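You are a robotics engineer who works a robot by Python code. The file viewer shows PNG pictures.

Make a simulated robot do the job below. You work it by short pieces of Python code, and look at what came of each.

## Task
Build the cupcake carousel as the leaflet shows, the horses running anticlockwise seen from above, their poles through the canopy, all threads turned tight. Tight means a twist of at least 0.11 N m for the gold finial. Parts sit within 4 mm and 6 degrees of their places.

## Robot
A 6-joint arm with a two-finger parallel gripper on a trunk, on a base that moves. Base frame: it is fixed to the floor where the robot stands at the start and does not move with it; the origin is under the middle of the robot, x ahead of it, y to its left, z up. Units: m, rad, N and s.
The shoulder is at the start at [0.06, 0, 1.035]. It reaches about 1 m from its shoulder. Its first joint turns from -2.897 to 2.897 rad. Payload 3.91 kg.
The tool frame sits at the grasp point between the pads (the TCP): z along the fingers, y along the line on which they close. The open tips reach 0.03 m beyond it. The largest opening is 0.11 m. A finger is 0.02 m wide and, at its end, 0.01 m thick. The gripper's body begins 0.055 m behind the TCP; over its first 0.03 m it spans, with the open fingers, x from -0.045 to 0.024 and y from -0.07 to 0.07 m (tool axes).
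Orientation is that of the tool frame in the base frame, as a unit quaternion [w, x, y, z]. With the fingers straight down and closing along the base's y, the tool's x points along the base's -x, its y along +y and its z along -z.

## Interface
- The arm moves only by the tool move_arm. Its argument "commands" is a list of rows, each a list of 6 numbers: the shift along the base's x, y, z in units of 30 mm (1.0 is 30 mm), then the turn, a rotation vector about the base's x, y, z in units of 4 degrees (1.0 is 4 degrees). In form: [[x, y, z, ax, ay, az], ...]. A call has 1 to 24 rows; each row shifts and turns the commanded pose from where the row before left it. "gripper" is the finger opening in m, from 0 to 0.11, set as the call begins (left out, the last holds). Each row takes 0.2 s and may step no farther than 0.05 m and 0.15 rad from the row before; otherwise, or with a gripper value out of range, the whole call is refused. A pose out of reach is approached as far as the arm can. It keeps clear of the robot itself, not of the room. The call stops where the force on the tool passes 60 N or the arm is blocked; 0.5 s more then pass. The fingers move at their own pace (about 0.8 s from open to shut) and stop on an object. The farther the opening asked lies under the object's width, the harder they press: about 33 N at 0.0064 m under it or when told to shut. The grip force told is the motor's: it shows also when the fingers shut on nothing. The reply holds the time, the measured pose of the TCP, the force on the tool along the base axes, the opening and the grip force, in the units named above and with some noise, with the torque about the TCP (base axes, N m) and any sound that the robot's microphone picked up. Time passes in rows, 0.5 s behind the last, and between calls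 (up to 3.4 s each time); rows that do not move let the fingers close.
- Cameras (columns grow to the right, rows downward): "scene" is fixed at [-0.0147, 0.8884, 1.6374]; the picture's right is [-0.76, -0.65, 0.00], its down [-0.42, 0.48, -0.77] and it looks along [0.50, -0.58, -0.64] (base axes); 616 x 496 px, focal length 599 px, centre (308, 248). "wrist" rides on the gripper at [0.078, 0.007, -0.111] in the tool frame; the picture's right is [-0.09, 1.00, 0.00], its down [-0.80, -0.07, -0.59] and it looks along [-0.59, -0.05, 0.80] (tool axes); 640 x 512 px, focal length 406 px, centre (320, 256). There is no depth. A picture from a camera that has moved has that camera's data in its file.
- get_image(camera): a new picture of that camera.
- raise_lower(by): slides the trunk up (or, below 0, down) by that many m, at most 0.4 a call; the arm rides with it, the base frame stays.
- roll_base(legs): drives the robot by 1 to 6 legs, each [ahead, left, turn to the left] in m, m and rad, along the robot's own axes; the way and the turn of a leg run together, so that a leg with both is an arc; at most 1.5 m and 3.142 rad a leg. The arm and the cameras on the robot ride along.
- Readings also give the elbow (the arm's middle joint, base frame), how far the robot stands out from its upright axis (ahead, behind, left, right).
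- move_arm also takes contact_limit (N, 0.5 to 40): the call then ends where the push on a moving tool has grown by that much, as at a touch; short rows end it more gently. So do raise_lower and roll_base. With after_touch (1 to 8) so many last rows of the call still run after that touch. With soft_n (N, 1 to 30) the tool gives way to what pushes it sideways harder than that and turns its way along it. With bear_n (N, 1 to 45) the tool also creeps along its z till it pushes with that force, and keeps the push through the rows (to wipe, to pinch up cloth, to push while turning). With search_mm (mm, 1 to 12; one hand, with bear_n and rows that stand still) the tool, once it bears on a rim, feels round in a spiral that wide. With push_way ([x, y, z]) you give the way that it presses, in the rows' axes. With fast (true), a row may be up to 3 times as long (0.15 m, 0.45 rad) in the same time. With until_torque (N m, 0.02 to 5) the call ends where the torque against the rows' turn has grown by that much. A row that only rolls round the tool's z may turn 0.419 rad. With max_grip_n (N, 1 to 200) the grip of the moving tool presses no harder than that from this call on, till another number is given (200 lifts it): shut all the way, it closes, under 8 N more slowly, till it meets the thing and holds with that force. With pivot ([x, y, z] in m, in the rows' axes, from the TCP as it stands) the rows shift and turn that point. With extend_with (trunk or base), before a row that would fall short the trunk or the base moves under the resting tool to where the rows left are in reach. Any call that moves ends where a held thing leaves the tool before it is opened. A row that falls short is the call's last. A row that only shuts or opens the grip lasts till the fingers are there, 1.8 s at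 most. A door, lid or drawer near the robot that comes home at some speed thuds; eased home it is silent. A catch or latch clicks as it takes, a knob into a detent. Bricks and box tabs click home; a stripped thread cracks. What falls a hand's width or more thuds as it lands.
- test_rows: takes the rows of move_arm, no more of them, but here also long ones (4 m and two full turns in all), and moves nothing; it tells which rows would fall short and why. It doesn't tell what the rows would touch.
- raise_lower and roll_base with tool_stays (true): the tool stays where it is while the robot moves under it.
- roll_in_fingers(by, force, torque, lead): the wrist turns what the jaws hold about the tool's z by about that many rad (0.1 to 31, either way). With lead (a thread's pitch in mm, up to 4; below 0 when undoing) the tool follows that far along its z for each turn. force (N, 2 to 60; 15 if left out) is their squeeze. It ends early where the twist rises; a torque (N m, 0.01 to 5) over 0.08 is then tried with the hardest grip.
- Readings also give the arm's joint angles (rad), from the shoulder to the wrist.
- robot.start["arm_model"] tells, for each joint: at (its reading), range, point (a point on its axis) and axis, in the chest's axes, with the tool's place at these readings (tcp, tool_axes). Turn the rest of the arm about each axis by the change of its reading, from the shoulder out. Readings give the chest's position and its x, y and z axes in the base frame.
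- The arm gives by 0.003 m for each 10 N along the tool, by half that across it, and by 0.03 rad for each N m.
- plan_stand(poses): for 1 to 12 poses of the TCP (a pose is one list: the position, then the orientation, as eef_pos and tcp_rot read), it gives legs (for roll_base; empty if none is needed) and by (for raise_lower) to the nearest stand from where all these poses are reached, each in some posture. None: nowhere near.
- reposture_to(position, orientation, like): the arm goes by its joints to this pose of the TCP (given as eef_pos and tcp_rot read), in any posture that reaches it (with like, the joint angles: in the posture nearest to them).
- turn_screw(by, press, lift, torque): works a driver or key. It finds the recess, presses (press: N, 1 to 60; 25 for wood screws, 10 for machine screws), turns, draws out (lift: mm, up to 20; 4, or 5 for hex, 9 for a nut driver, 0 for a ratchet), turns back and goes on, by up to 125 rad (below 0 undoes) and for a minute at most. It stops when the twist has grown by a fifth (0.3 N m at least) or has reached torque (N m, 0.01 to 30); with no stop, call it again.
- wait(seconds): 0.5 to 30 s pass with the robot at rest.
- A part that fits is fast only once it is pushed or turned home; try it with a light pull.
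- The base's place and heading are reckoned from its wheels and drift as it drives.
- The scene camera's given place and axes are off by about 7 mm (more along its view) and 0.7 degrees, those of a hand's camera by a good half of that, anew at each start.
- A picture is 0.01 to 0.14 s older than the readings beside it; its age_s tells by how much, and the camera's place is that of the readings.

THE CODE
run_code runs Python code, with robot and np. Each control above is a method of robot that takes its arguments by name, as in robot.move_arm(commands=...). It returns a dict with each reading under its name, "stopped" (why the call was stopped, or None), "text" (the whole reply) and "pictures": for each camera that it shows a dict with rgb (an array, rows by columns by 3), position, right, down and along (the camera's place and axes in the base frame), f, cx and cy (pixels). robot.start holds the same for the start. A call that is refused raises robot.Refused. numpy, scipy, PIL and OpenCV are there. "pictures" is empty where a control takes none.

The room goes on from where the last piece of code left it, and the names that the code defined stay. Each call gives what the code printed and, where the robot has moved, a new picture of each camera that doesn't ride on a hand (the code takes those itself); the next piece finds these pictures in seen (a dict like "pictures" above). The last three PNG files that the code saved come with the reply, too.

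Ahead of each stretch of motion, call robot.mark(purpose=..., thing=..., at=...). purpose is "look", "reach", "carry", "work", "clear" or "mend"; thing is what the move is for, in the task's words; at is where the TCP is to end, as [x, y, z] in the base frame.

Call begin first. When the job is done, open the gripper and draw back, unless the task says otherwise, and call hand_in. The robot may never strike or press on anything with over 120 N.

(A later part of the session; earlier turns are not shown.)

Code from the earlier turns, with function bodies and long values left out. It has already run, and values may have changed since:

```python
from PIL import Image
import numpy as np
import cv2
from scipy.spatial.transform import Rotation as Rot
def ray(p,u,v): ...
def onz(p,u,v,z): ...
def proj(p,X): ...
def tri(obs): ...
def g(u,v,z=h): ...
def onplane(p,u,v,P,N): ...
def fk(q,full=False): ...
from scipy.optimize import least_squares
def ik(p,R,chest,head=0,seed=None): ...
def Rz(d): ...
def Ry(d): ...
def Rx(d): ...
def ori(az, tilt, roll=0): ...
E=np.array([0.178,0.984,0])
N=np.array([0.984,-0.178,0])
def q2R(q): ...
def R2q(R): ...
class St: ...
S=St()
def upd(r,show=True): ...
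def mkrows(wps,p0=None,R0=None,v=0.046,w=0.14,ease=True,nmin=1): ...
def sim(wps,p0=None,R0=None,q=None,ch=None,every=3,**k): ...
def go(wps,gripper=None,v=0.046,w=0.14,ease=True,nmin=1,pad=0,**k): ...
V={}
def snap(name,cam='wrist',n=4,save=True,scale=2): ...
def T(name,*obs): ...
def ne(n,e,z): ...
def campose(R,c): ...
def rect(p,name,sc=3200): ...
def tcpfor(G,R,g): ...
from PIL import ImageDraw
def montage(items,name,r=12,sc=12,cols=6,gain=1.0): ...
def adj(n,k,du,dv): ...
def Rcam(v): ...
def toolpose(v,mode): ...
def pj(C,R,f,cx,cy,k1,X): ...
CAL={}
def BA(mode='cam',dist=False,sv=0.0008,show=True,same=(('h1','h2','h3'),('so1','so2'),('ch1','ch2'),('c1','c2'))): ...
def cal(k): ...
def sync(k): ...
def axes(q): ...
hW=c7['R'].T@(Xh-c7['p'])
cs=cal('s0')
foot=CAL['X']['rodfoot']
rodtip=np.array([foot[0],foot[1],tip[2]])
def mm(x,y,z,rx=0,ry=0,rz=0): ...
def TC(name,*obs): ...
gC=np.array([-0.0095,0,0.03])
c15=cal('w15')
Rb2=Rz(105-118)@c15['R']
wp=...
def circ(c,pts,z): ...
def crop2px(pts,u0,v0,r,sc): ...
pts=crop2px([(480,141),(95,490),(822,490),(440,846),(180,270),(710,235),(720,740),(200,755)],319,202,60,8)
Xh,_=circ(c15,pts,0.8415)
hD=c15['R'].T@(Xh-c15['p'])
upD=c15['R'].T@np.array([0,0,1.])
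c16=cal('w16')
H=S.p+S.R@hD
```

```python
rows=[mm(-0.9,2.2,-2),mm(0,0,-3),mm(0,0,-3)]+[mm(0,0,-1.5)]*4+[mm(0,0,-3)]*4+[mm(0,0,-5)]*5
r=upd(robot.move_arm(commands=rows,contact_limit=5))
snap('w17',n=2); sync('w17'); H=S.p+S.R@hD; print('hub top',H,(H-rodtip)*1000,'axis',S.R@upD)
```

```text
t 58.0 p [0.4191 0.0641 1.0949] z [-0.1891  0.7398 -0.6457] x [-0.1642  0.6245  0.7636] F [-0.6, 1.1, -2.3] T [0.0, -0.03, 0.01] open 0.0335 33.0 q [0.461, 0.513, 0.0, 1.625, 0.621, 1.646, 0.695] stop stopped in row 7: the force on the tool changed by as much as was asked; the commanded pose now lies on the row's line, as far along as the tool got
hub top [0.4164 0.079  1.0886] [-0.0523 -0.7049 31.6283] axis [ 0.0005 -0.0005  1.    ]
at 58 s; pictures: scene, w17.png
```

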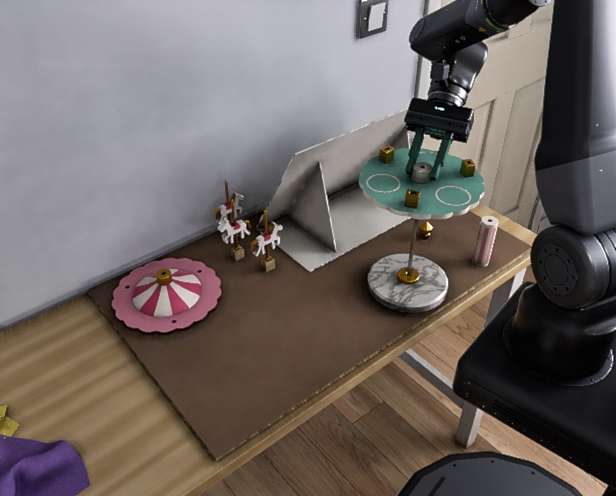

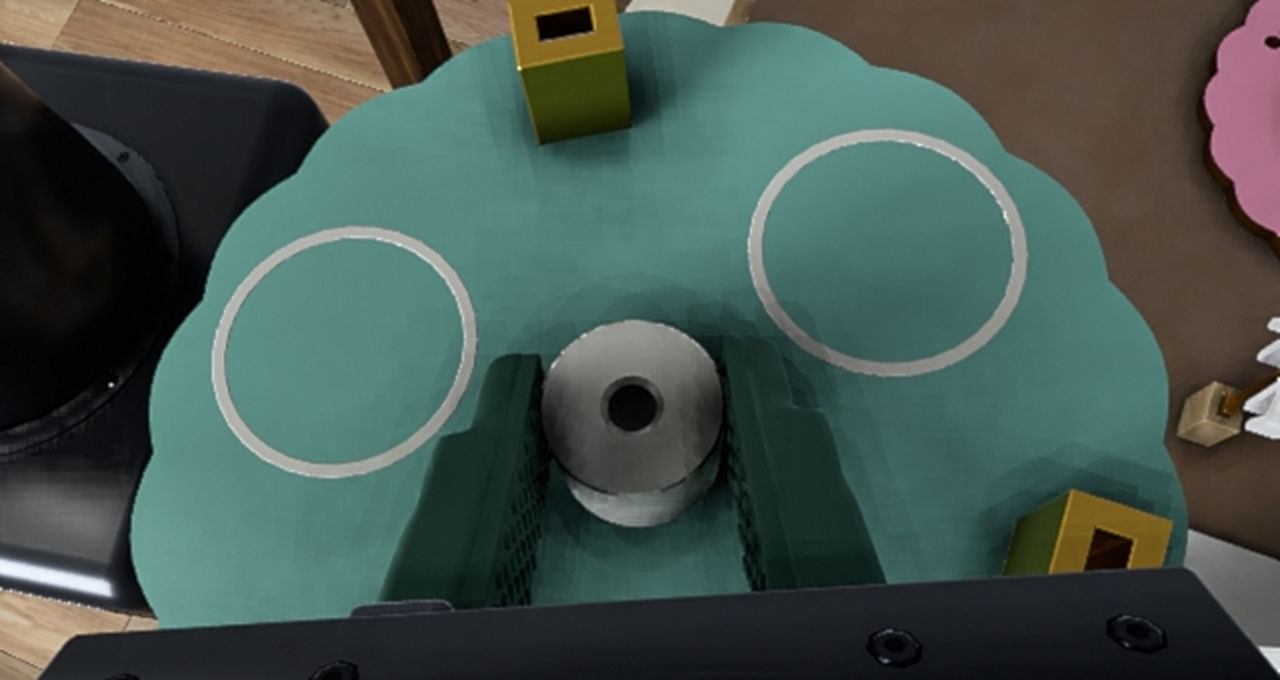

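```python
r=upd(robot.move_arm(commands=[[0]*6]*3,bear_n=7,search_mm=4,push_way=[0,0,-1])); print(r['text'])
snap('w18',n=2); sync('w18'); H=S.p+S.R@hD; print('hub top',H,(H-rodtip)*1000,'axis',S.R@upD)
```

```text
t 70.4 p [0.4187 0.0662 1.0435] z [-0.1891  0.7398 -0.6457] x [-0.1642  0.6245  0.7636] F [-1.4, 0.6, -1.6] T [-0.01, 0.03, 0.01] open 0.0335 32.9 q [0.461, 0.611, 0.0, 1.662, 0.62, 1.534, 0.614] stop None
time_s: 70.4
eef_pos: [0.4187, 0.0662, 1.0435]
tcp_rot: [-0.332, 0.555, 0.718, 0.259]
contact_force: [-1.4, 0.6, -1.6]
mean force: [-1.77, 1.8, -1.51]
torque: [-0.01, 0.03, 0.01]
opening: 0.0335
grasp_force: 32.9
joint angles: [0.461, 0.611, 0.0, 1.662, 0.62, 1.534, 0.614]
elbow: [0.2847, 0.056, 1.4731]
joints allow a turn about the tool's z of: [2.269, -3.491]
trunk travel left (down, up): [-0.511, 0.029]
robot x, y, heading: [0.04, 0.1429, 0.001]
stands out: [0.516, 0.28, 0.28, 0.296]
chest position: [0.042, 0.147, 1.0957]
chest axes: [[1.0, 0.0035, -0.0009], [-0.0035, 1.0, 0.0006], [0.0009, -0.0006, 1.0]]
hub top [0.4168 0.0806 1.0384] [  0.3048   0.9869 -18.5782] axis [-0.0012  0.0011  1.    ]
at 70 s; pictures: scene, w18.png
```

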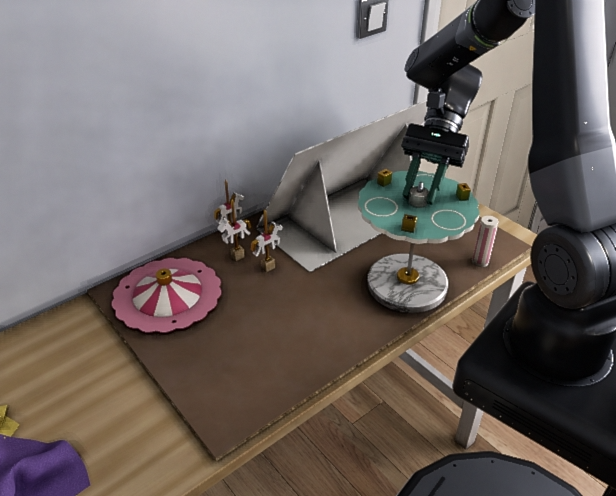

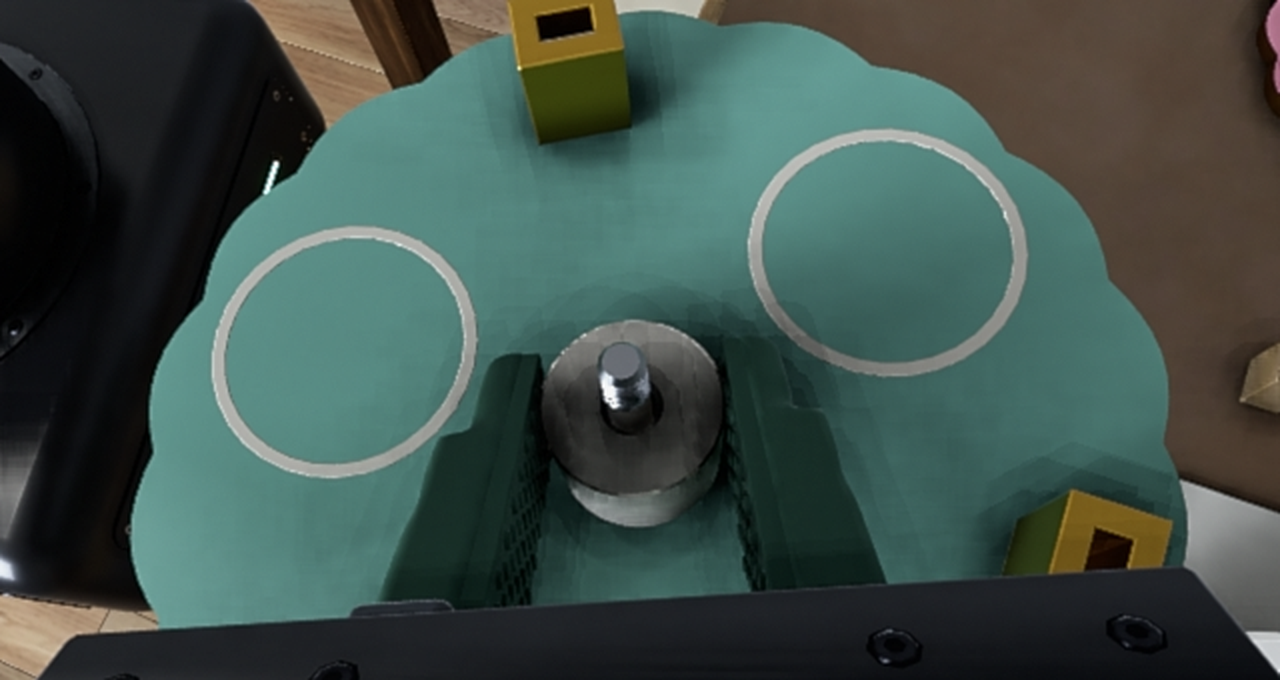

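```python
rows=[mm(-0.6,0.5,-6)]+[mm(-0.05,0,-12.7)]*12+[mm(0,0,-2)]*9
r=upd(robot.move_arm(commands=rows,contact_limit=7)); print(r['text'])
snap('w19',n=3); sync('w19'); print('hub top',(S.p+S.R@hD))
```

```text
t 78.4 p [0.4186 0.0656 0.8791] z [-0.1903  0.7388 -0.6465] x [-0.1638  0.6255  0.7629] F [1.4, 0.1, -1.7] T [-0.05, 0.05, 0.02] open 0.0335 32.2 q [0.466, 0.993, 0.0, 1.658, 0.66, 1.232, 0.384] stop stopped in row 19: the force on the tool changed by as much as was asked; the commanded pose now lies on the row's line, as far along as the tool got
time_s: 78.4
eef_pos: [0.4186, 0.0656, 0.8791]
tcp_rot: [-0.332, 0.555, 0.718, 0.258]
contact_force: [1.4, 0.1, -1.7]
torque: [-0.05, 0.05, 0.02]
opening: 0.0335
grasp_force: 32.2
joint angles: [0.466, 0.993, 0.0, 1.658, 0.66, 1.232, 0.384]
elbow: [0.3978, -0.0007, 1.3762]
joints allow a turn about the tool's z of: [2.618, -3.316]
trunk travel left (down, up): [-0.511, 0.029]
robot x, y, heading: [0.04, 0.1429, 0.001]
stands out: [0.527, 0.28, 0.28, 0.298]
chest position: [0.0425, 0.1469, 1.0957]
chest axes: [[1.0, 0.0035, -0.0013], [-0.0035, 1.0, 0.0008], [0.0013, -0.0008, 1.0]]
stopped in row 19: the force on the tool changed by as much as was asked; the commanded pose now lies on the row's line, as far along as the tool got
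hub top [0.4162 0.0796 0.8739]
at 78 s; pictures: scene, w19.png
```

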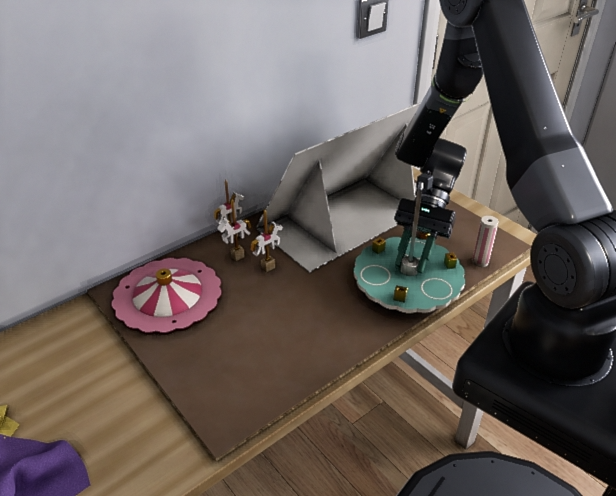

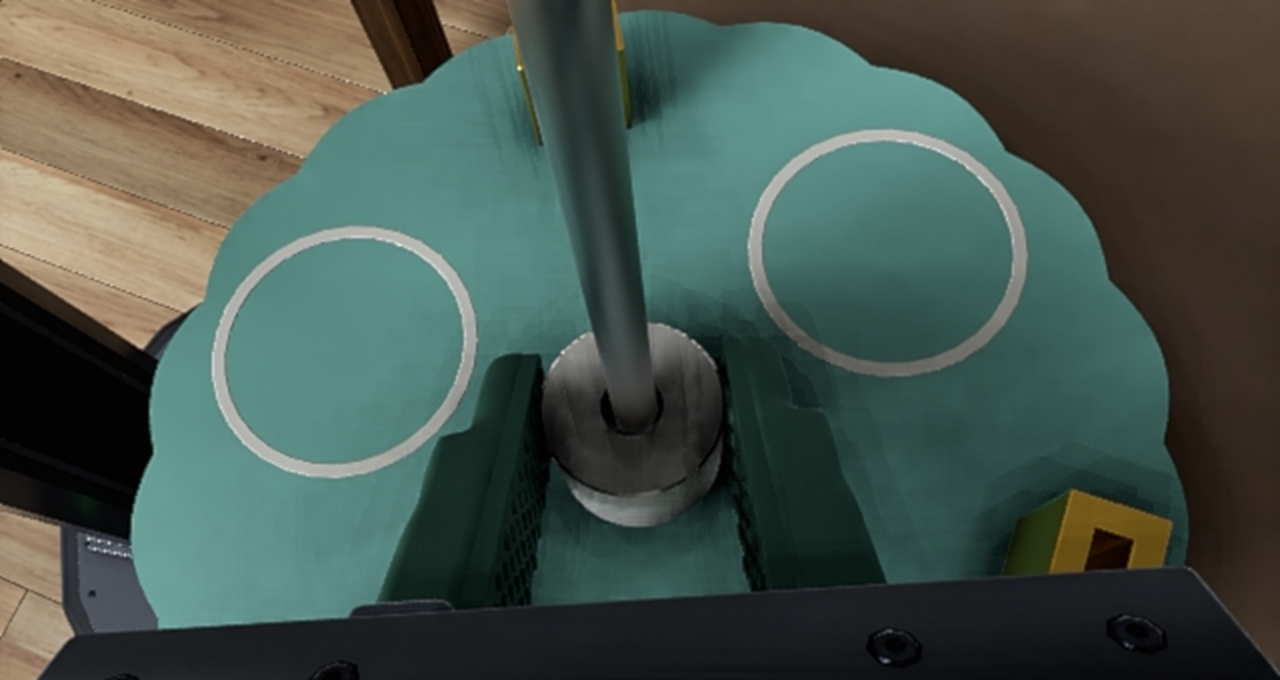

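```python
col=CAL['X']['col']; print(col)
Rc=ori(103,50,180); hc=np.array([np.cos(np.radians(103)),np.sin(np.radians(103)),0])
robot.mark(purpose='clear',thing='deck',at=tcpfor([0.414,0.04,0.935],S.R,gC).tolist())
upd(robot.move_arm(commands=[[0]*6],gripper=0.06),show=False); sync('w19')
pv=tcpfor(np.array([col[0],col[1],0.95])-0.012*hc,Rc,gC)
wp=[(S.p+[0,-0.006,0.035],S.R),(tcpfor([0.412,0.03,0.945],S.R,gC),S.R),(tcpfor([0.375,-0.05,0.972],Rc,gC),Rc),(pv,Rc)]
sim(wp,v=0.035,every=2)
robot.mark(purpose='reach',thing='column',at=tcpfor([col[0],col[1],0.87],Rc,gC).tolist())
go(wp,v=0.035,pad=4)
snap('w20',n=4); sync('w20'); print(proj(cal('w20'),col))
```

```text
[ 0.3382 -0.0838  0.9203]
0 [0.42  0.065 0.881] [0.46 0.99 1.66 0.66 1.23 0.39] 0.0 elb [ 0.4  -0.    1.37] fa [ 0.41 -0.01  1.25] wr [ 0.46 -0.09  1.01]
2 [0.42  0.058 0.918] [0.47 0.9  1.67 0.64 1.3  0.43] 0.0 elb [0.38 0.01 1.4 ] fa [ 0.39 -0.    1.28] wr [ 0.46 -0.09  1.05]
4 [0.417 0.02  0.967] [0.54 0.81 1.63 0.57 1.44 0.47] 0.0 elb [0.34 0.   1.43] fa [ 0.37 -0.02  1.31] wr [ 0.46 -0.13  1.1 ]
6 [ 0.398 -0.033  0.993] [0.66 0.78 1.57 0.5  1.54 0.46] 0.0 elb [ 0.31 -0.02  1.44] fa [ 0.35 -0.05  1.32] wr [ 0.43 -0.19  1.12]
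8 [ 0.366 -0.086  0.994] [0.79 0.8  1.53 0.42 1.6  0.39] 0.0 elb [ 0.3  -0.05  1.43] fa [ 0.33 -0.08  1.31] wr [ 0.4  -0.24  1.13]
10 [ 0.345 -0.112  0.977] [0.85 0.85 1.51 0.37 1.59 0.34] 0.0 elb [ 0.29 -0.07  1.42] fa [ 0.32 -0.11  1.3 ] wr [ 0.38 -0.26  1.11]
t 82.0 p [ 0.3425 -0.1109  0.974 ] z [-0.1787  0.7429 -0.6452] x [-0.1479  0.628   0.764 ] F [1.2, 0.3, -0.3] T [-0.01, 0.0, -0.01] open 0.0605 0.1 q [0.859, 0.857, 0.0, 1.508, 0.363, 1.583, 0.333] stop None
   err mm [-2.2  1.  -2.6] deg [-0.2   0.09  0.41]
[[327.5585 209.036 ]]
at 82 s; pictures: scene, w20.png
```

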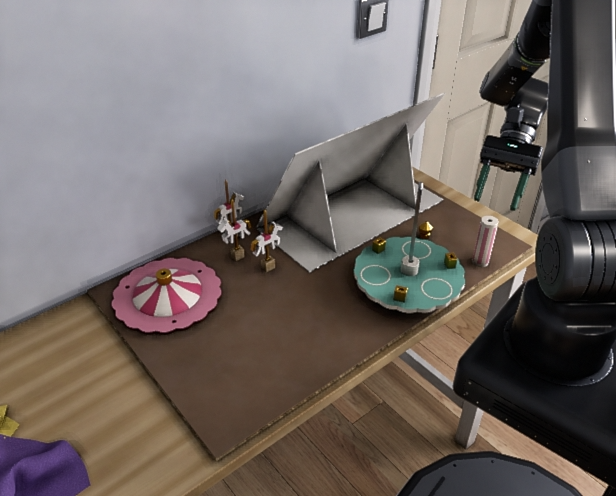

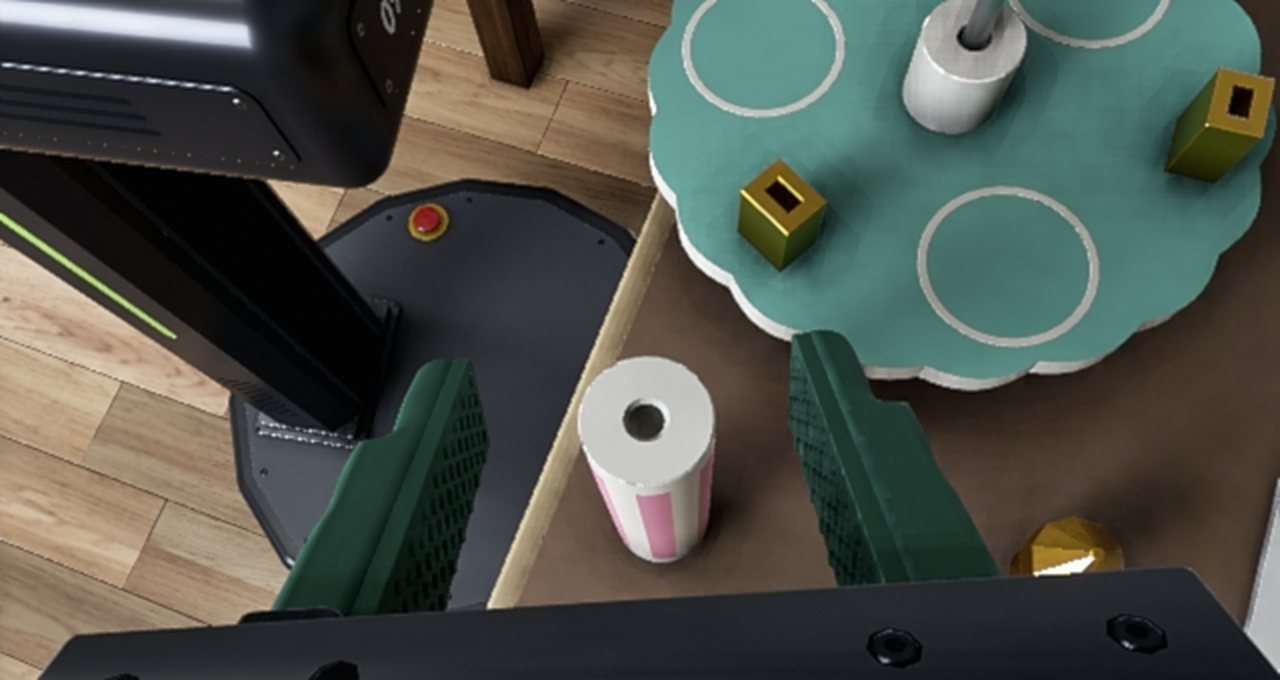

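```python
c20=cal('w20')
pts=[(u/2,v/2) for u,v in ((579,420),(715,416),(650,355),(645,487),(600,373),(695,373),(598,468),(698,462))]
Xc,rc=circ(c20,pts,0.9205); print(Xc,rc)
for n,(u,v) in dict(a=(783.5,196.5),b=(1240,101)).items():
    P=onz(c20,u/2,v/2,0.874); print(n,P,np.linalg.norm((P-foot)[:2]),np.degrees(np.arctan2(*(P-foot)[1::-1])))
tgt=tcpfor(np.array([Xc[0],Xc[1],0.872])+0.003*hc,Rc,gC)
go([(tcpfor(np.array([Xc[0],Xc[1],0.91])+0.0*hc,Rc,gC),Rc),(tgt,Rc)],v=0.025,gripper=0.054,pad=1)
snap('w21',n=3); sync('w21'); c21=cal('w21'); print('corner',S.p+S.R@gC, proj(c21,Xc), S.R.T@(Xc-S.p))
```

```text
[ 0.3362 -0.0845  0.9205] 0.01647198611270517
a [0.3605 0.0112 0.874 ] 0.08839723107242961 -129.24094381829133
b [0.4961 0.0636 0.874 ] 0.08126030106406133 -11.436240066544675
t 83.4 p [ 0.3381 -0.0968  0.8987] z [-0.1687  0.7503 -0.6392] x [-0.1444  0.6227  0.769 ] F [-0.3, 0.4, -0.6] T [0.0, -0.04, -0.01] open 0.0543 0.0 q [0.85, 1.0, 0.0, 1.538, 0.386, 1.422, 0.276] stop None
   err mm [-1.2  1.2  0.1] deg [ 0.3  -0.12 -0.17]
corner [ 0.3362 -0.08    0.874 ] [[307.2422 178.7277]] [ 0.0236 -0.0008 -0.0031]
at 83 s; pictures: scene, w21.png
```

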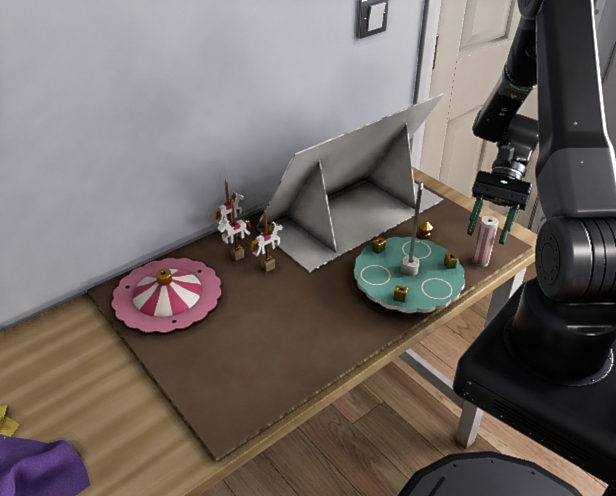

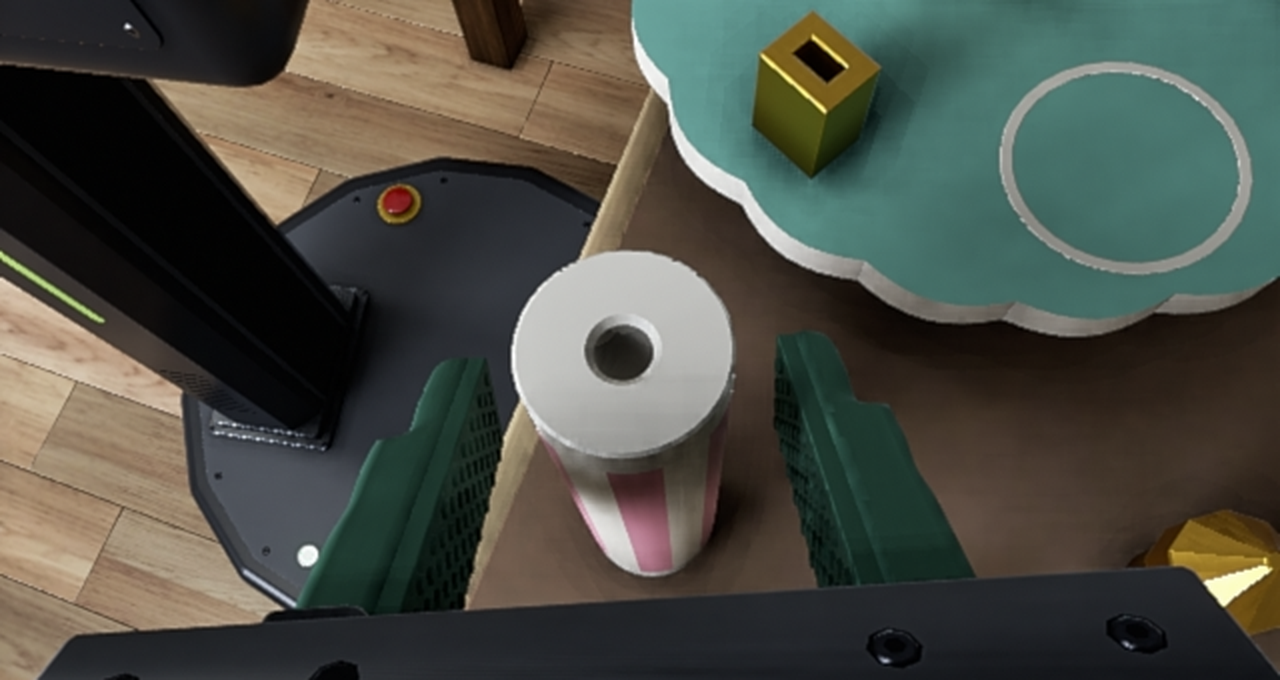

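```python
r=upd(robot.move_arm(commands=[[0]*6]*4,gripper=0.0))
snap('w22',n=4); sync('w22'); c22=cal('w22'); snap('s22','scene',n=8,save=False)
montage([('s0',421.2,186.0),('s22',421.2,186.0),('s0',408,305),('s22',408,305)],'m.png',r=16,sc=14,cols=4)
```

```text
t 84.8 p [ 0.3389 -0.0967  0.8999] z [-0.1633  0.748  -0.6433] x [-0.1441  0.627   0.7656] F [0.9, -0.4, 2.2] T [0.06, 0.02, 0.02] open 0.0324 33.0 q [0.848, 0.998, 0.0, 1.538, 0.387, 1.421, 0.276] stop None
at 85 s; pictures: scene, w22.png, m.png
```

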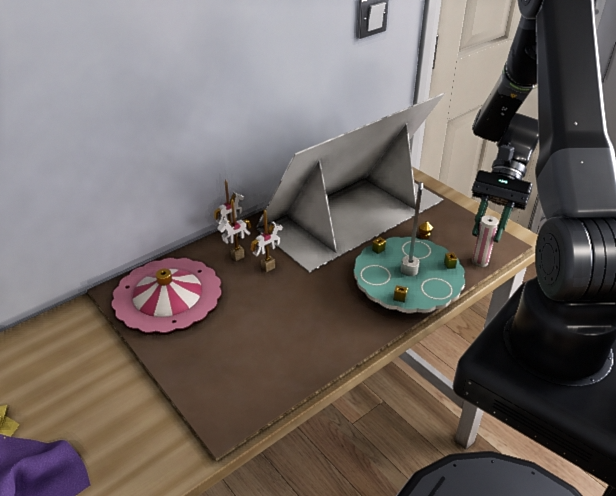

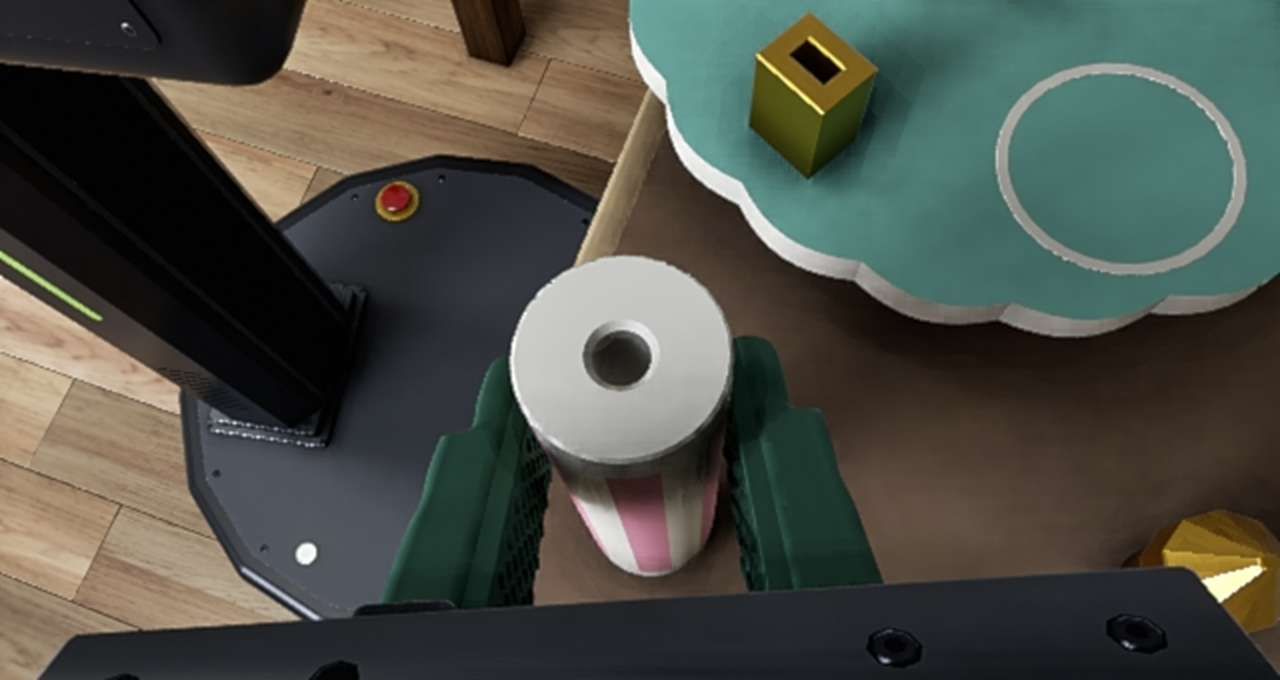

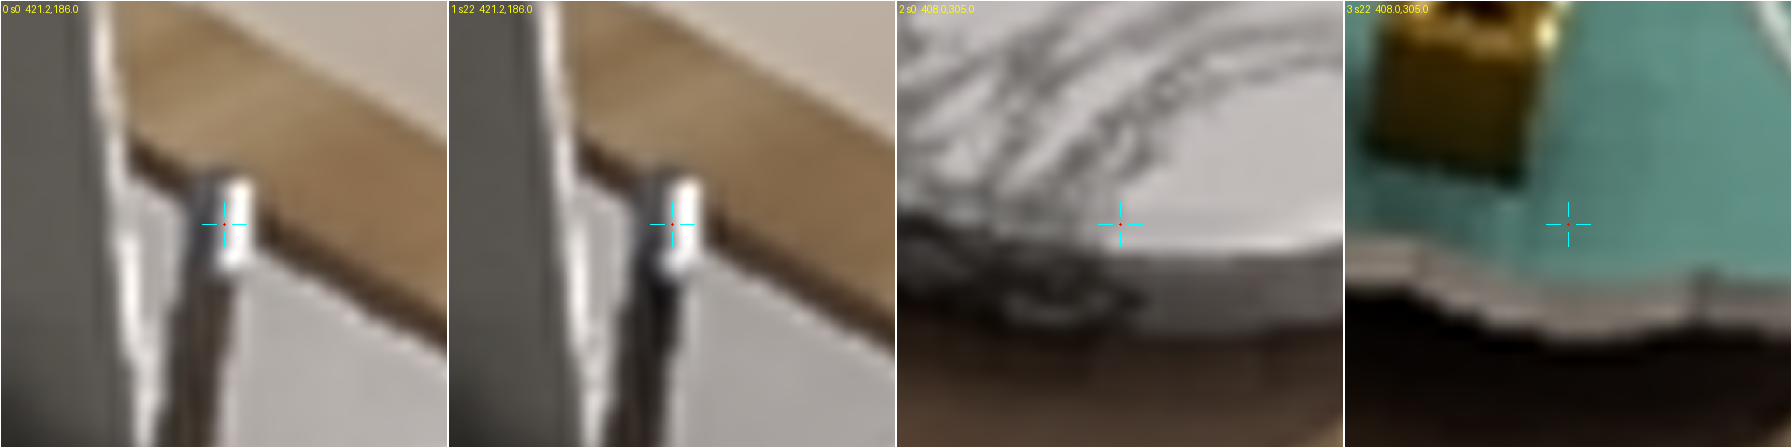

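```python
def edgefit(k,C,r,z=None,dr=0.003,angs=None,sign=None,chan=None,n=72,c=None):
    c=c or cal(k); im=V[k]['rgb'].astype(np.float32); g=im.mean(2) if chan is None else im@np.array(chan,np.float32)
    z=C[2]; angs=np.linspace(0,360,n,endpoint=False) if angs is None else angs; P=[]
    rr=np.linspace(r-dr,r+dr,61)
    for a in np.radians(angs):
        X=np.array(C)+np.outer(rr,[np.cos(a),np.sin(a),0]); uv=(proj(c,X)-0.5).astype(np.float32)
        if uv.min()<1 or uv[:,0].max()>g.shape[1]-2 or uv[:,1].max()>g.shape[0]-2: continue
        from scipy.ndimage import map_coordinates,gaussian_filter1d
        pr=map_coordinates(g,[uv[:,1],uv[:,0]],order=3,prefilter=False); d=gaussian_filter1d(pr,2,order=1); d=np.abs(d) if sign is None else d*sign
        i=np.argmax(d)
        if 2<i<58: P.append(X[i,:2])
    P=np.array(P); s=least_squares(lambda x:(np.linalg.norm(P-x[:2],axis=1)-x[2])*1000,[C[0],C[1],r],loss='cauchy',f_scale=0.15,x_scale=1e-3)
    return np.r_[s.x[:2],z],s.x[2],float(np.median(np.abs(s.fun))),len(P)
X0=onz(c22,310.5,177.5,0.9205)
top,rt,e,nn=edgefit('w22',X0,0.0162,sign=-1,dr=0.002); print(top,rt,e,nn)
print(edgefit('w22',[top[0],top[1],0.81],0.0162,sign=-1,angs=np.linspace(283-60,283+60,30),dr=0.003))
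print(proj(c22,np.array([top[0],top[1],0.81])-0.0162*hc))
bC=c22['R'].T@(np.array([top[0],top[1],0.81])-c22['p']); tC=c22['R'].T@(top-c22['p']); upC=c22['R'].T@np.array([0,0,1.]); print(bC,tC)
Rb3=c22['R']; AXR=np.array([0.416,0.0803])
robot.mark(purpose='carry',thing='column',at=tcpfor([*AXR,0.874],Rb3,bC).tolist())
wp=[(S.p+[0.002,0.002,0.09],Rb3),(tcpfor([0.365,-0.035,1.03],Rb3,bC),Rb3),(tcpfor([0.40,0.045,1.078],Rb3,bC),Rb3),(tcpfor([*AXR,1.065],Rb3,bC),Rb3)]
sim(wp,v=0.04,every=2)
```

```text
[ 0.338  -0.0845  0.9205] 0.01617632316934107 0.08267768842237268 72
(array([ 0.3376, -0.0842,  0.81  ]), np.float64(0.0158708207405919), 0.05021229800195037, 30)
[[327.9938 289.2361]]
[-0.0609 -0.0004  0.0676] [ 0.0238  0.     -0.0033]
0 [ 0.341 -0.097  0.9  ] [0.84 1.   1.54 0.39 1.42 0.28] 0.0 elb [ 0.32 -0.1   1.37] fa [ 0.34 -0.12  1.25] wr [ 0.38 -0.25  1.03]
2 [ 0.341 -0.096  0.944] [0.84 0.9  1.55 0.39 1.5  0.31] 0.0 elb [ 0.31 -0.08  1.4 ] fa [ 0.33 -0.11  1.28] wr [ 0.38 -0.25  1.08]
4 [ 0.345 -0.092  1.016] [0.83 0.75 1.55 0.4  1.64 0.38] 0.0 elb [ 0.28 -0.04  1.44] fa [ 0.31 -0.08  1.33] wr [ 0.38 -0.25  1.15]
6 [ 0.357 -0.07   1.083] [0.78 0.61 1.54 0.44 1.76 0.48] 0.0 elb [0.25 0.   1.48] fa [ 0.3  -0.05  1.37] wr [ 0.39 -0.22  1.21]
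8 [ 0.376 -0.029  1.139] [0.69 0.49 1.53 0.51 1.84 0.61] 0.0 elb [0.22 0.05 1.5 ] fa [ 0.29 -0.01  1.4 ] wr [ 0.41 -0.18  1.27]
10 [0.402 0.031 1.168] [0.55 0.4  1.54 0.61 1.84 0.76] 0.0 elb [0.2  0.08 1.51] fa [0.28 0.03 1.42] wr [ 0.44 -0.12  1.3 ]
12 [0.419 0.068 1.155] [0.46 0.4  1.57 0.65 1.76 0.81] 0.0 elb [0.21 0.09 1.51] fa [0.29 0.05 1.42] wr [ 0.45 -0.09  1.29]
at 85 s; pictures: none, as the robot has not moved
```

```python
go(wp,v=0.04,pad=5)
snap('w23',n=4); sync('w23'); c23=cal('w23'); snap('s23','scene',n=8,save=False)
B=S.p+S.R@bC; print('bottom',B,(B-rodtip)*1000,'axis',S.R@upC,'eef-cam',(V['w23']['tp']-S.p)*1000)
print(edgefit('w23',S.p+S.R@tC,0.0162,sign=-1,dr=0.002),S.p+S.R@tC)
print(edgefit('w23',B,0.0160,sign=None,angs=np.linspace(283-60,283+60,30),dr=0.003))
montage([('s23',*proj(cs,B)[0]),('s23',*proj(cs,S.p+S.R@tC)[0])],'m.png',r=25,sc=16,cols=2)
```

```text
t 88.3 p [0.4165 0.069  1.1538] z [-0.1633  0.7487 -0.6425] x [-0.147   0.6255  0.7662] F [0.1, -0.1, -0.7] T [0.02, 0.04, 0.03] open 0.0324 33.2 q [0.468, 0.401, 0.0, 1.578, 0.651, 1.759, 0.805] stop None
   err mm [-2.4  1.1 -1.3] deg [-0.01 -0.25 -0.05]
bottom [0.4158 0.0804 1.064 ] [-0.6924  0.7077  6.9526] axis [-0.0013  0.0005  1.    ] eef-cam [-2.0372  0.9975 -0.2909]
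(array([0.4158, 0.0803, 1.1745]), np.float64(0.016295803389120584), 0.05011440315317445, 72) [0.4156 0.0804 1.1745]
(array([0.4155, 0.0814, 1.064 ]), np.float64(0.016573171935240254), 0.0475377430080165, 30)
at 88 s; pictures: scene, w23.png, m.png
```

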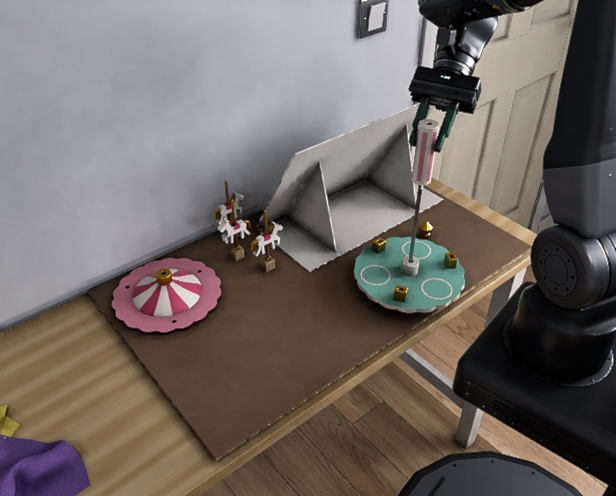

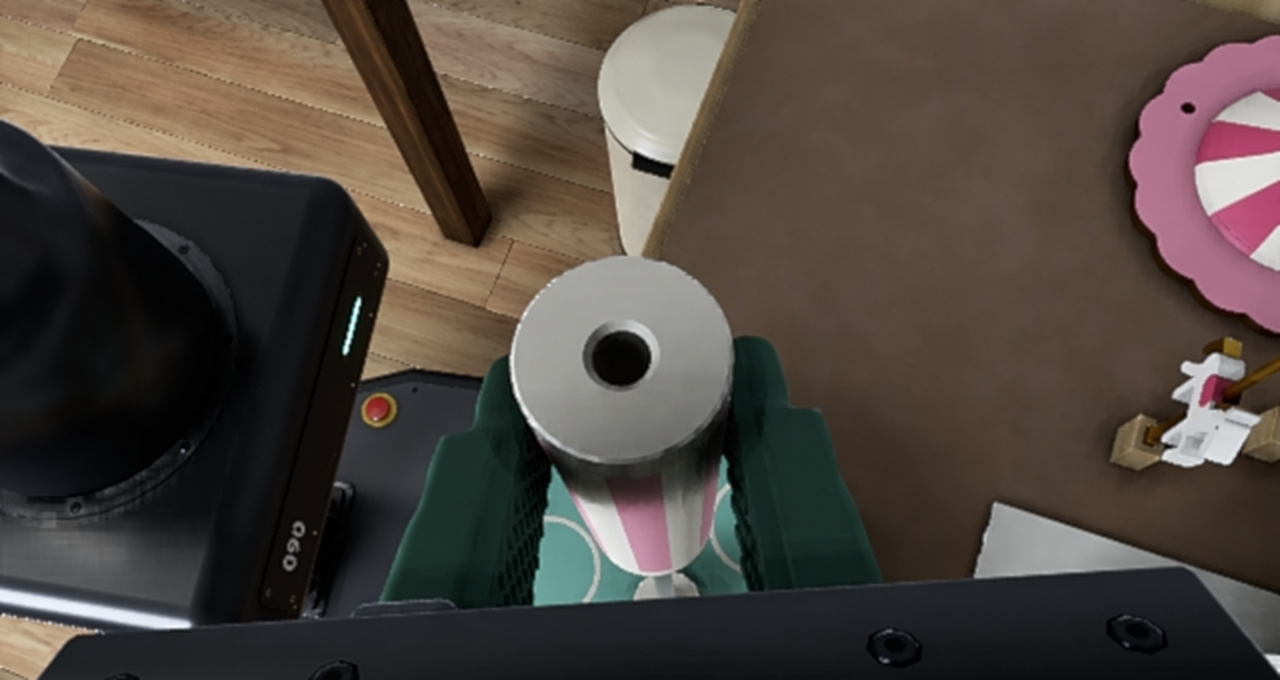

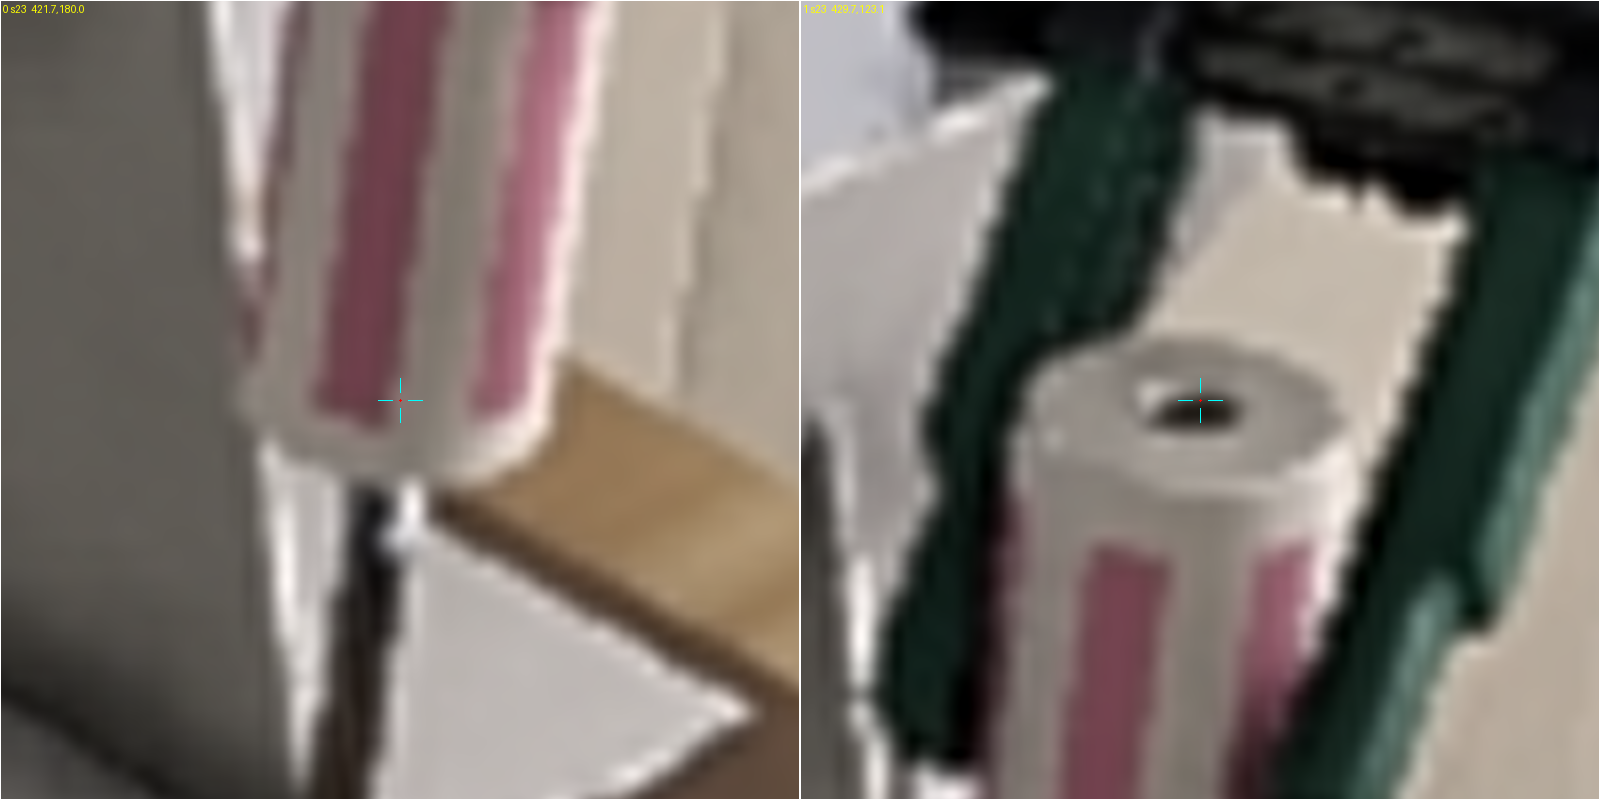

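```python
rows=[mm(0,0,-3),mm(0,0,-2)]+[mm(0,0,-1.5)]*4+[mm(0,0,-3)]*3+[mm(0,0,-6)]*4
r=upd(robot.move_arm(commands=rows,contact_limit=4))
snap('w24',n=2,save=False); sync('w24'); B=S.p+S.R@bC; print('bottom',B,(B-rodtip)*1000,'axis',S.R@upC)
if r['stopped']:
    r=upd(robot.move_arm(commands=[[0]*6]*3,bear_n=5,search_mm=4,push_way=[0,0,-1])); print(r['text'])
snap('w24',n=2); sync('w24'); B=S.p+S.R@bC; print('bottom',B,(B-rodtip)*1000,'axis',S.R@upC)
print(edgefit('w24',S.p+S.R@tC,0.0162,sign=-1,dr=0.003),S.p+S.R@tC)
```

```text
t 90.0 p [0.4167 0.0678 1.1469] z [-0.1657  0.7466 -0.6443] x [-0.1461  0.6275  0.7648] F [0.3, 0.0, -0.9] T [-0.03, 0.0, -0.04] open 0.0324 32.6 q [0.468, 0.41, 0.0, 1.585, 0.648, 1.745, 0.792] stop stopped in row 6: the force on the tool changed by as much as was asked; the commanded pose now lies on the row's line, as far along as the tool got
bottom [0.4149 0.0799 1.0581] [-1.5815  0.2223  1.0938] axis [-0.0015  0.0017  1.    ]
t 98.5 p [0.4187 0.0683 1.102 ] z [-0.1702  0.7348 -0.6566] x [-0.1433  0.6408  0.7542] F [-0.6, 0.9, -1.0] T [0.0, -0.02, 0.0] open 0.0324 32.8 q [0.459, 0.485, 0.0, 1.635, 0.628, 1.632, 0.73] stop None
time_s: 98.5
eef_pos: [0.4187, 0.0683, 1.102]
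tcp_rot: [-0.325, 0.568, 0.711, 0.257]
contact_force: [-0.6, 0.9, -1.0]
mean force: [0.08, -0.45, -0.12]
torque: [0.0, -0.02, 0.0]
opening: 0.0324
grasp_force: 32.8
joint angles: [0.459, 0.485, 0.0, 1.635, 0.628, 1.632, 0.73]
elbow: [0.2426, 0.0798, 1.4998]
joints allow a turn about the tool's z of: [2.269, -3.665]
the tool went since the first touch: [0.0013, 0.0006, -0.0456]
trunk travel left (down, up): [-0.511, 0.029]
robot x, y, heading: [0.04, 0.1429, 0.001]
stands out: [0.503, 0.28, 0.28, 0.292]
chest position: [0.0402, 0.1475, 1.0964]
chest axes: [[1.0, 0.0036, -0.0008], [-0.0036, 1.0, 0.0007], [0.0008, -0.0007, 1.0]]
bottom [0.4161 0.0776 1.0111] [ -0.3065  -2.0607 -45.9481] axis [0.0024 0.0206 0.9998]
(array([0.4165, 0.0797, 1.1215]), np.float64(0.01621899287534678), 0.08493812027434572, 72) [0.4164 0.0799 1.1215]
at 99 s; pictures: scene, w24.png
```

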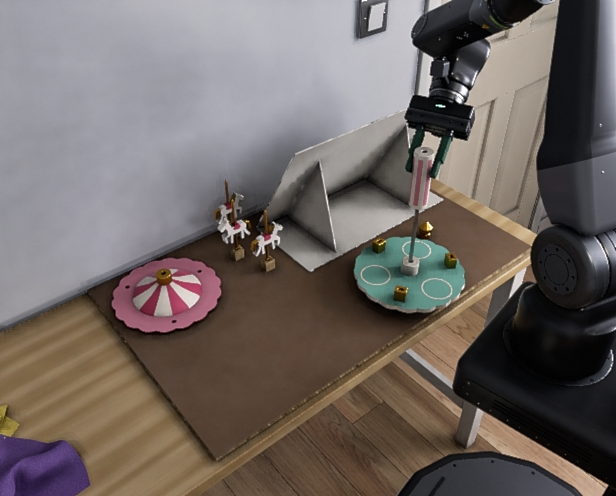

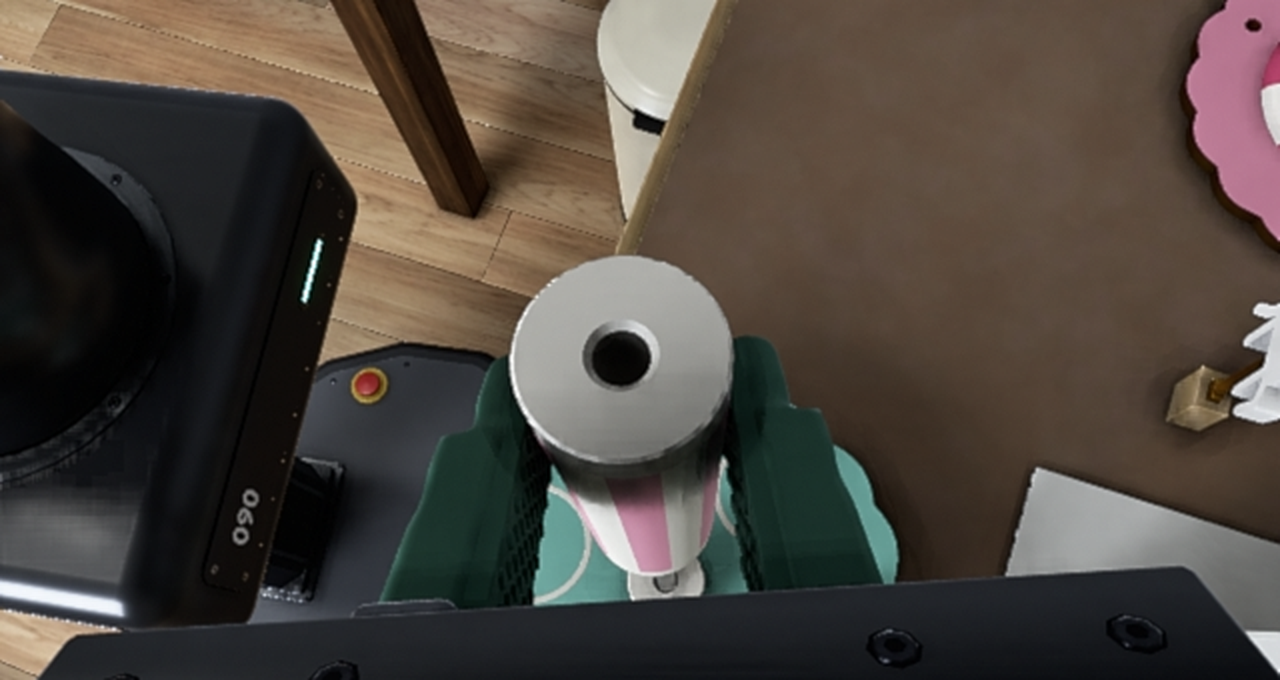

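```python
a=S.R@upC; rv=np.cross(a,[0,0,1]); dR=Rot.from_rotvec(rv).as_matrix()
piv=B+a*0.023
p1=piv+dR@(S.p-piv)+[0,0.0004,-0.006]
rows=mkrows([(p1,dR@S.R)],nmin=2,ease=False)[0]+[mm(0,0,-12.2)]*10+[mm(0,0,-2)]*9
r=upd(robot.move_arm(commands=rows,contact_limit=6)); print(r['text'])
snap('w25',n=3); sync('w25'); B=S.p+S.R@bC; print('bottom',B,'axis',S.R@upC)
print(edgefit('w25',S.p+S.R@tC,0.0162,sign=-1,dr=0.003),S.p+S.R@tC)
```

```text
t 105.4 p [0.4179 0.0663 0.9664] z [-0.1637  0.751  -0.6397] x [-0.1468  0.6226  0.7686] F [0.3, -0.9, -0.7] T [-0.05, 0.04, -0.01] open 0.0324 32.8 q [0.473, 0.78, 0.0, 1.696, 0.654, 1.363, 0.497] stop stopped in row 17: the force on the tool changed by as much as was asked; the commanded pose now lies on the row's line, as far along as the tool got
time_s: 105.4
eef_pos: [0.4179, 0.0663, 0.9664]
tcp_rot: [-0.329, 0.564, 0.708, 0.268]
contact_force: [0.3, -0.9, -0.7]
torque: [-0.05, 0.04, -0.01]
opening: 0.0324
grasp_force: 32.8
joint angles: [0.473, 0.78, 0.0, 1.696, 0.654, 1.363, 0.497]
elbow: [0.3362, 0.0265, 1.437]
joints allow a turn about the tool's z of: [2.443, -3.491]
trunk travel left (down, up): [-0.511, 0.029]
robot x, y, heading: [0.0399, 0.1429, 0.001]
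stands out: [0.517, 0.28, 0.28, 0.298]
chest position: [0.0404, 0.1474, 1.0964]
chest axes: [[1.0, 0.0036, -0.001], [-0.0036, 1.0, 0.0008], [0.001, -0.0008, 1.0]]
stopped in row 17: the force on the tool changed by as much as was asked; the commanded pose now lies on the row's line, as far along as the tool got
bottom [0.4161 0.0789 0.876 ] axis [-0.001  -0.0037  1.    ]
(array([0.4161, 0.0785, 0.9865]), np.float64(0.016311720681804674), 0.08025654603433657, 72) [0.416  0.0785 0.9865]
at 105 s; pictures: scene, w25.png
```

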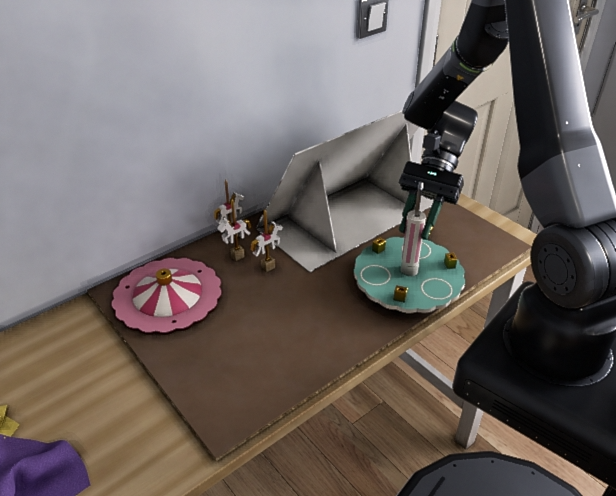

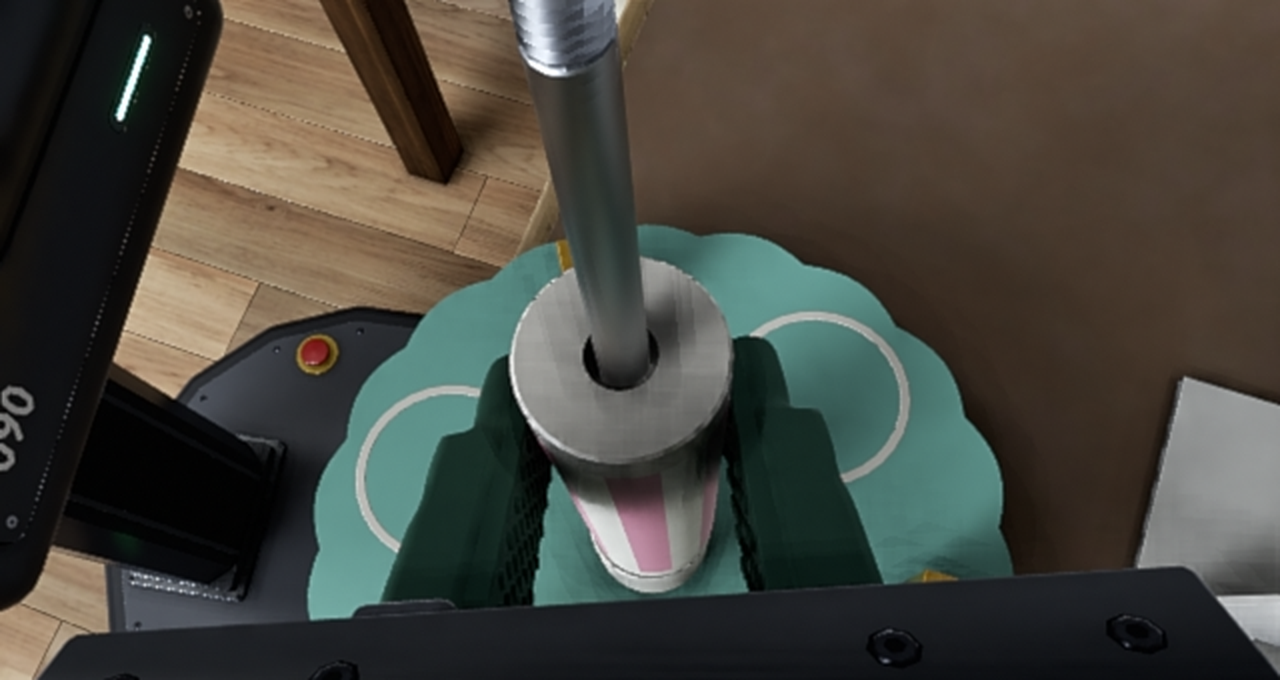

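```python
def rectp(k,O,U,Vv,w,h,sc=5000,grid=0.01,gain=1.0):
    c=cal(k); W=int(w*sc); H=int(h*sc)
    uu,vv=np.meshgrid((np.arange(W)+.5)/sc-w/2,(np.arange(H)+.5)/sc-h/2)
    X=np.array(O)+uu[...,None]*np.array(U)-vv[...,None]*np.array(Vv)
    uv=(proj(c,X.reshape(-1,3))-0.5).reshape(H,W,2).astype(np.float32)
    im=Image.fromarray(np.clip(cv2.remap(V[k]['rgb'],uv[...,0],uv[...,1],cv2.INTER_CUBIC).astype(float)*gain,0,255).astype(np.uint8)); d=ImageDraw.Draw(im)
    for a in np.arange(-int(w/2/grid),int(w/2/grid)+1):
        for b in np.arange(-int(h/2/grid),int(h/2/grid)+1):
            x=W/2+a*grid*sc; y=H/2-b*grid*sc; s=2.5 if (a==0 or b==0) else 1; d.ellipse([x-s,y-s,x+s,y+s],fill=(0,255,255))
    d.text((3,3),k,fill=(255,255,0)); return im
def hcat(ims,name):
    M=Image.new('RGB',(sum(i.width for i in ims),max(i.height for i in ims))); x=0
    for i in ims: M.paste(i,(x,0)); x+=i.width
    M.save(name)
HP=[CAL['X'][k].copy() for k in ('h1','h2','h3')]
hcat([rectp(k,[HP[0][0],HP[0][1],0.89],-E,[0,0,1],0.11,0.17) for k in ('s0','w23','w24')],'m.png')
hcat([rectp('w2',[0.74,0.21,0.905],[1,0,0],[0,1,0],0.24,0.16,sc=6000)],'m2.png')
c2_=cal('w2')
for uv in ((1085,200),(1020,345),(925,578),(1100,215),(1040,350)): print(onz(c2_,uv[0]/2,uv[1]/2,0.81)@N)
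c1_=cal('w1')
for uv in ((800,588),(970,523),(1130,460),(1278,405),(1278,413),(1135,466)): P=onz(c1_,uv[0]/2,uv[1]/2,0.81); print(P,P@N)
print([h@N for h in HP],[h@E for h in HP])
```

```text
0.8002944991412899
0.7971844252381485
0.7978779871181642
0.812729976913046
0.8119240216888752
[0.8682 0.3077 0.81  ] 0.799504027497531
[0.8892 0.4384 0.81  ] 0.7969652309876285
[0.9049 0.5461 0.81  ] 0.7932252158224766
[0.9205 0.6337 0.81  ] 0.7929683710752233
[0.9273 0.6322 0.81  ] 0.7998888381817282
[0.9124 0.547  0.81  ] 0.8003819215777881
[np.float64(0.6188717540958888), np.float64(0.688652204985608), np.float64(0.7578599508935338)] [np.float64(0.3357690533625101), np.float64(0.3651864293563316), np.float64(0.3351990671126263)]
at 105 s; pictures: m.png, m2.png
```

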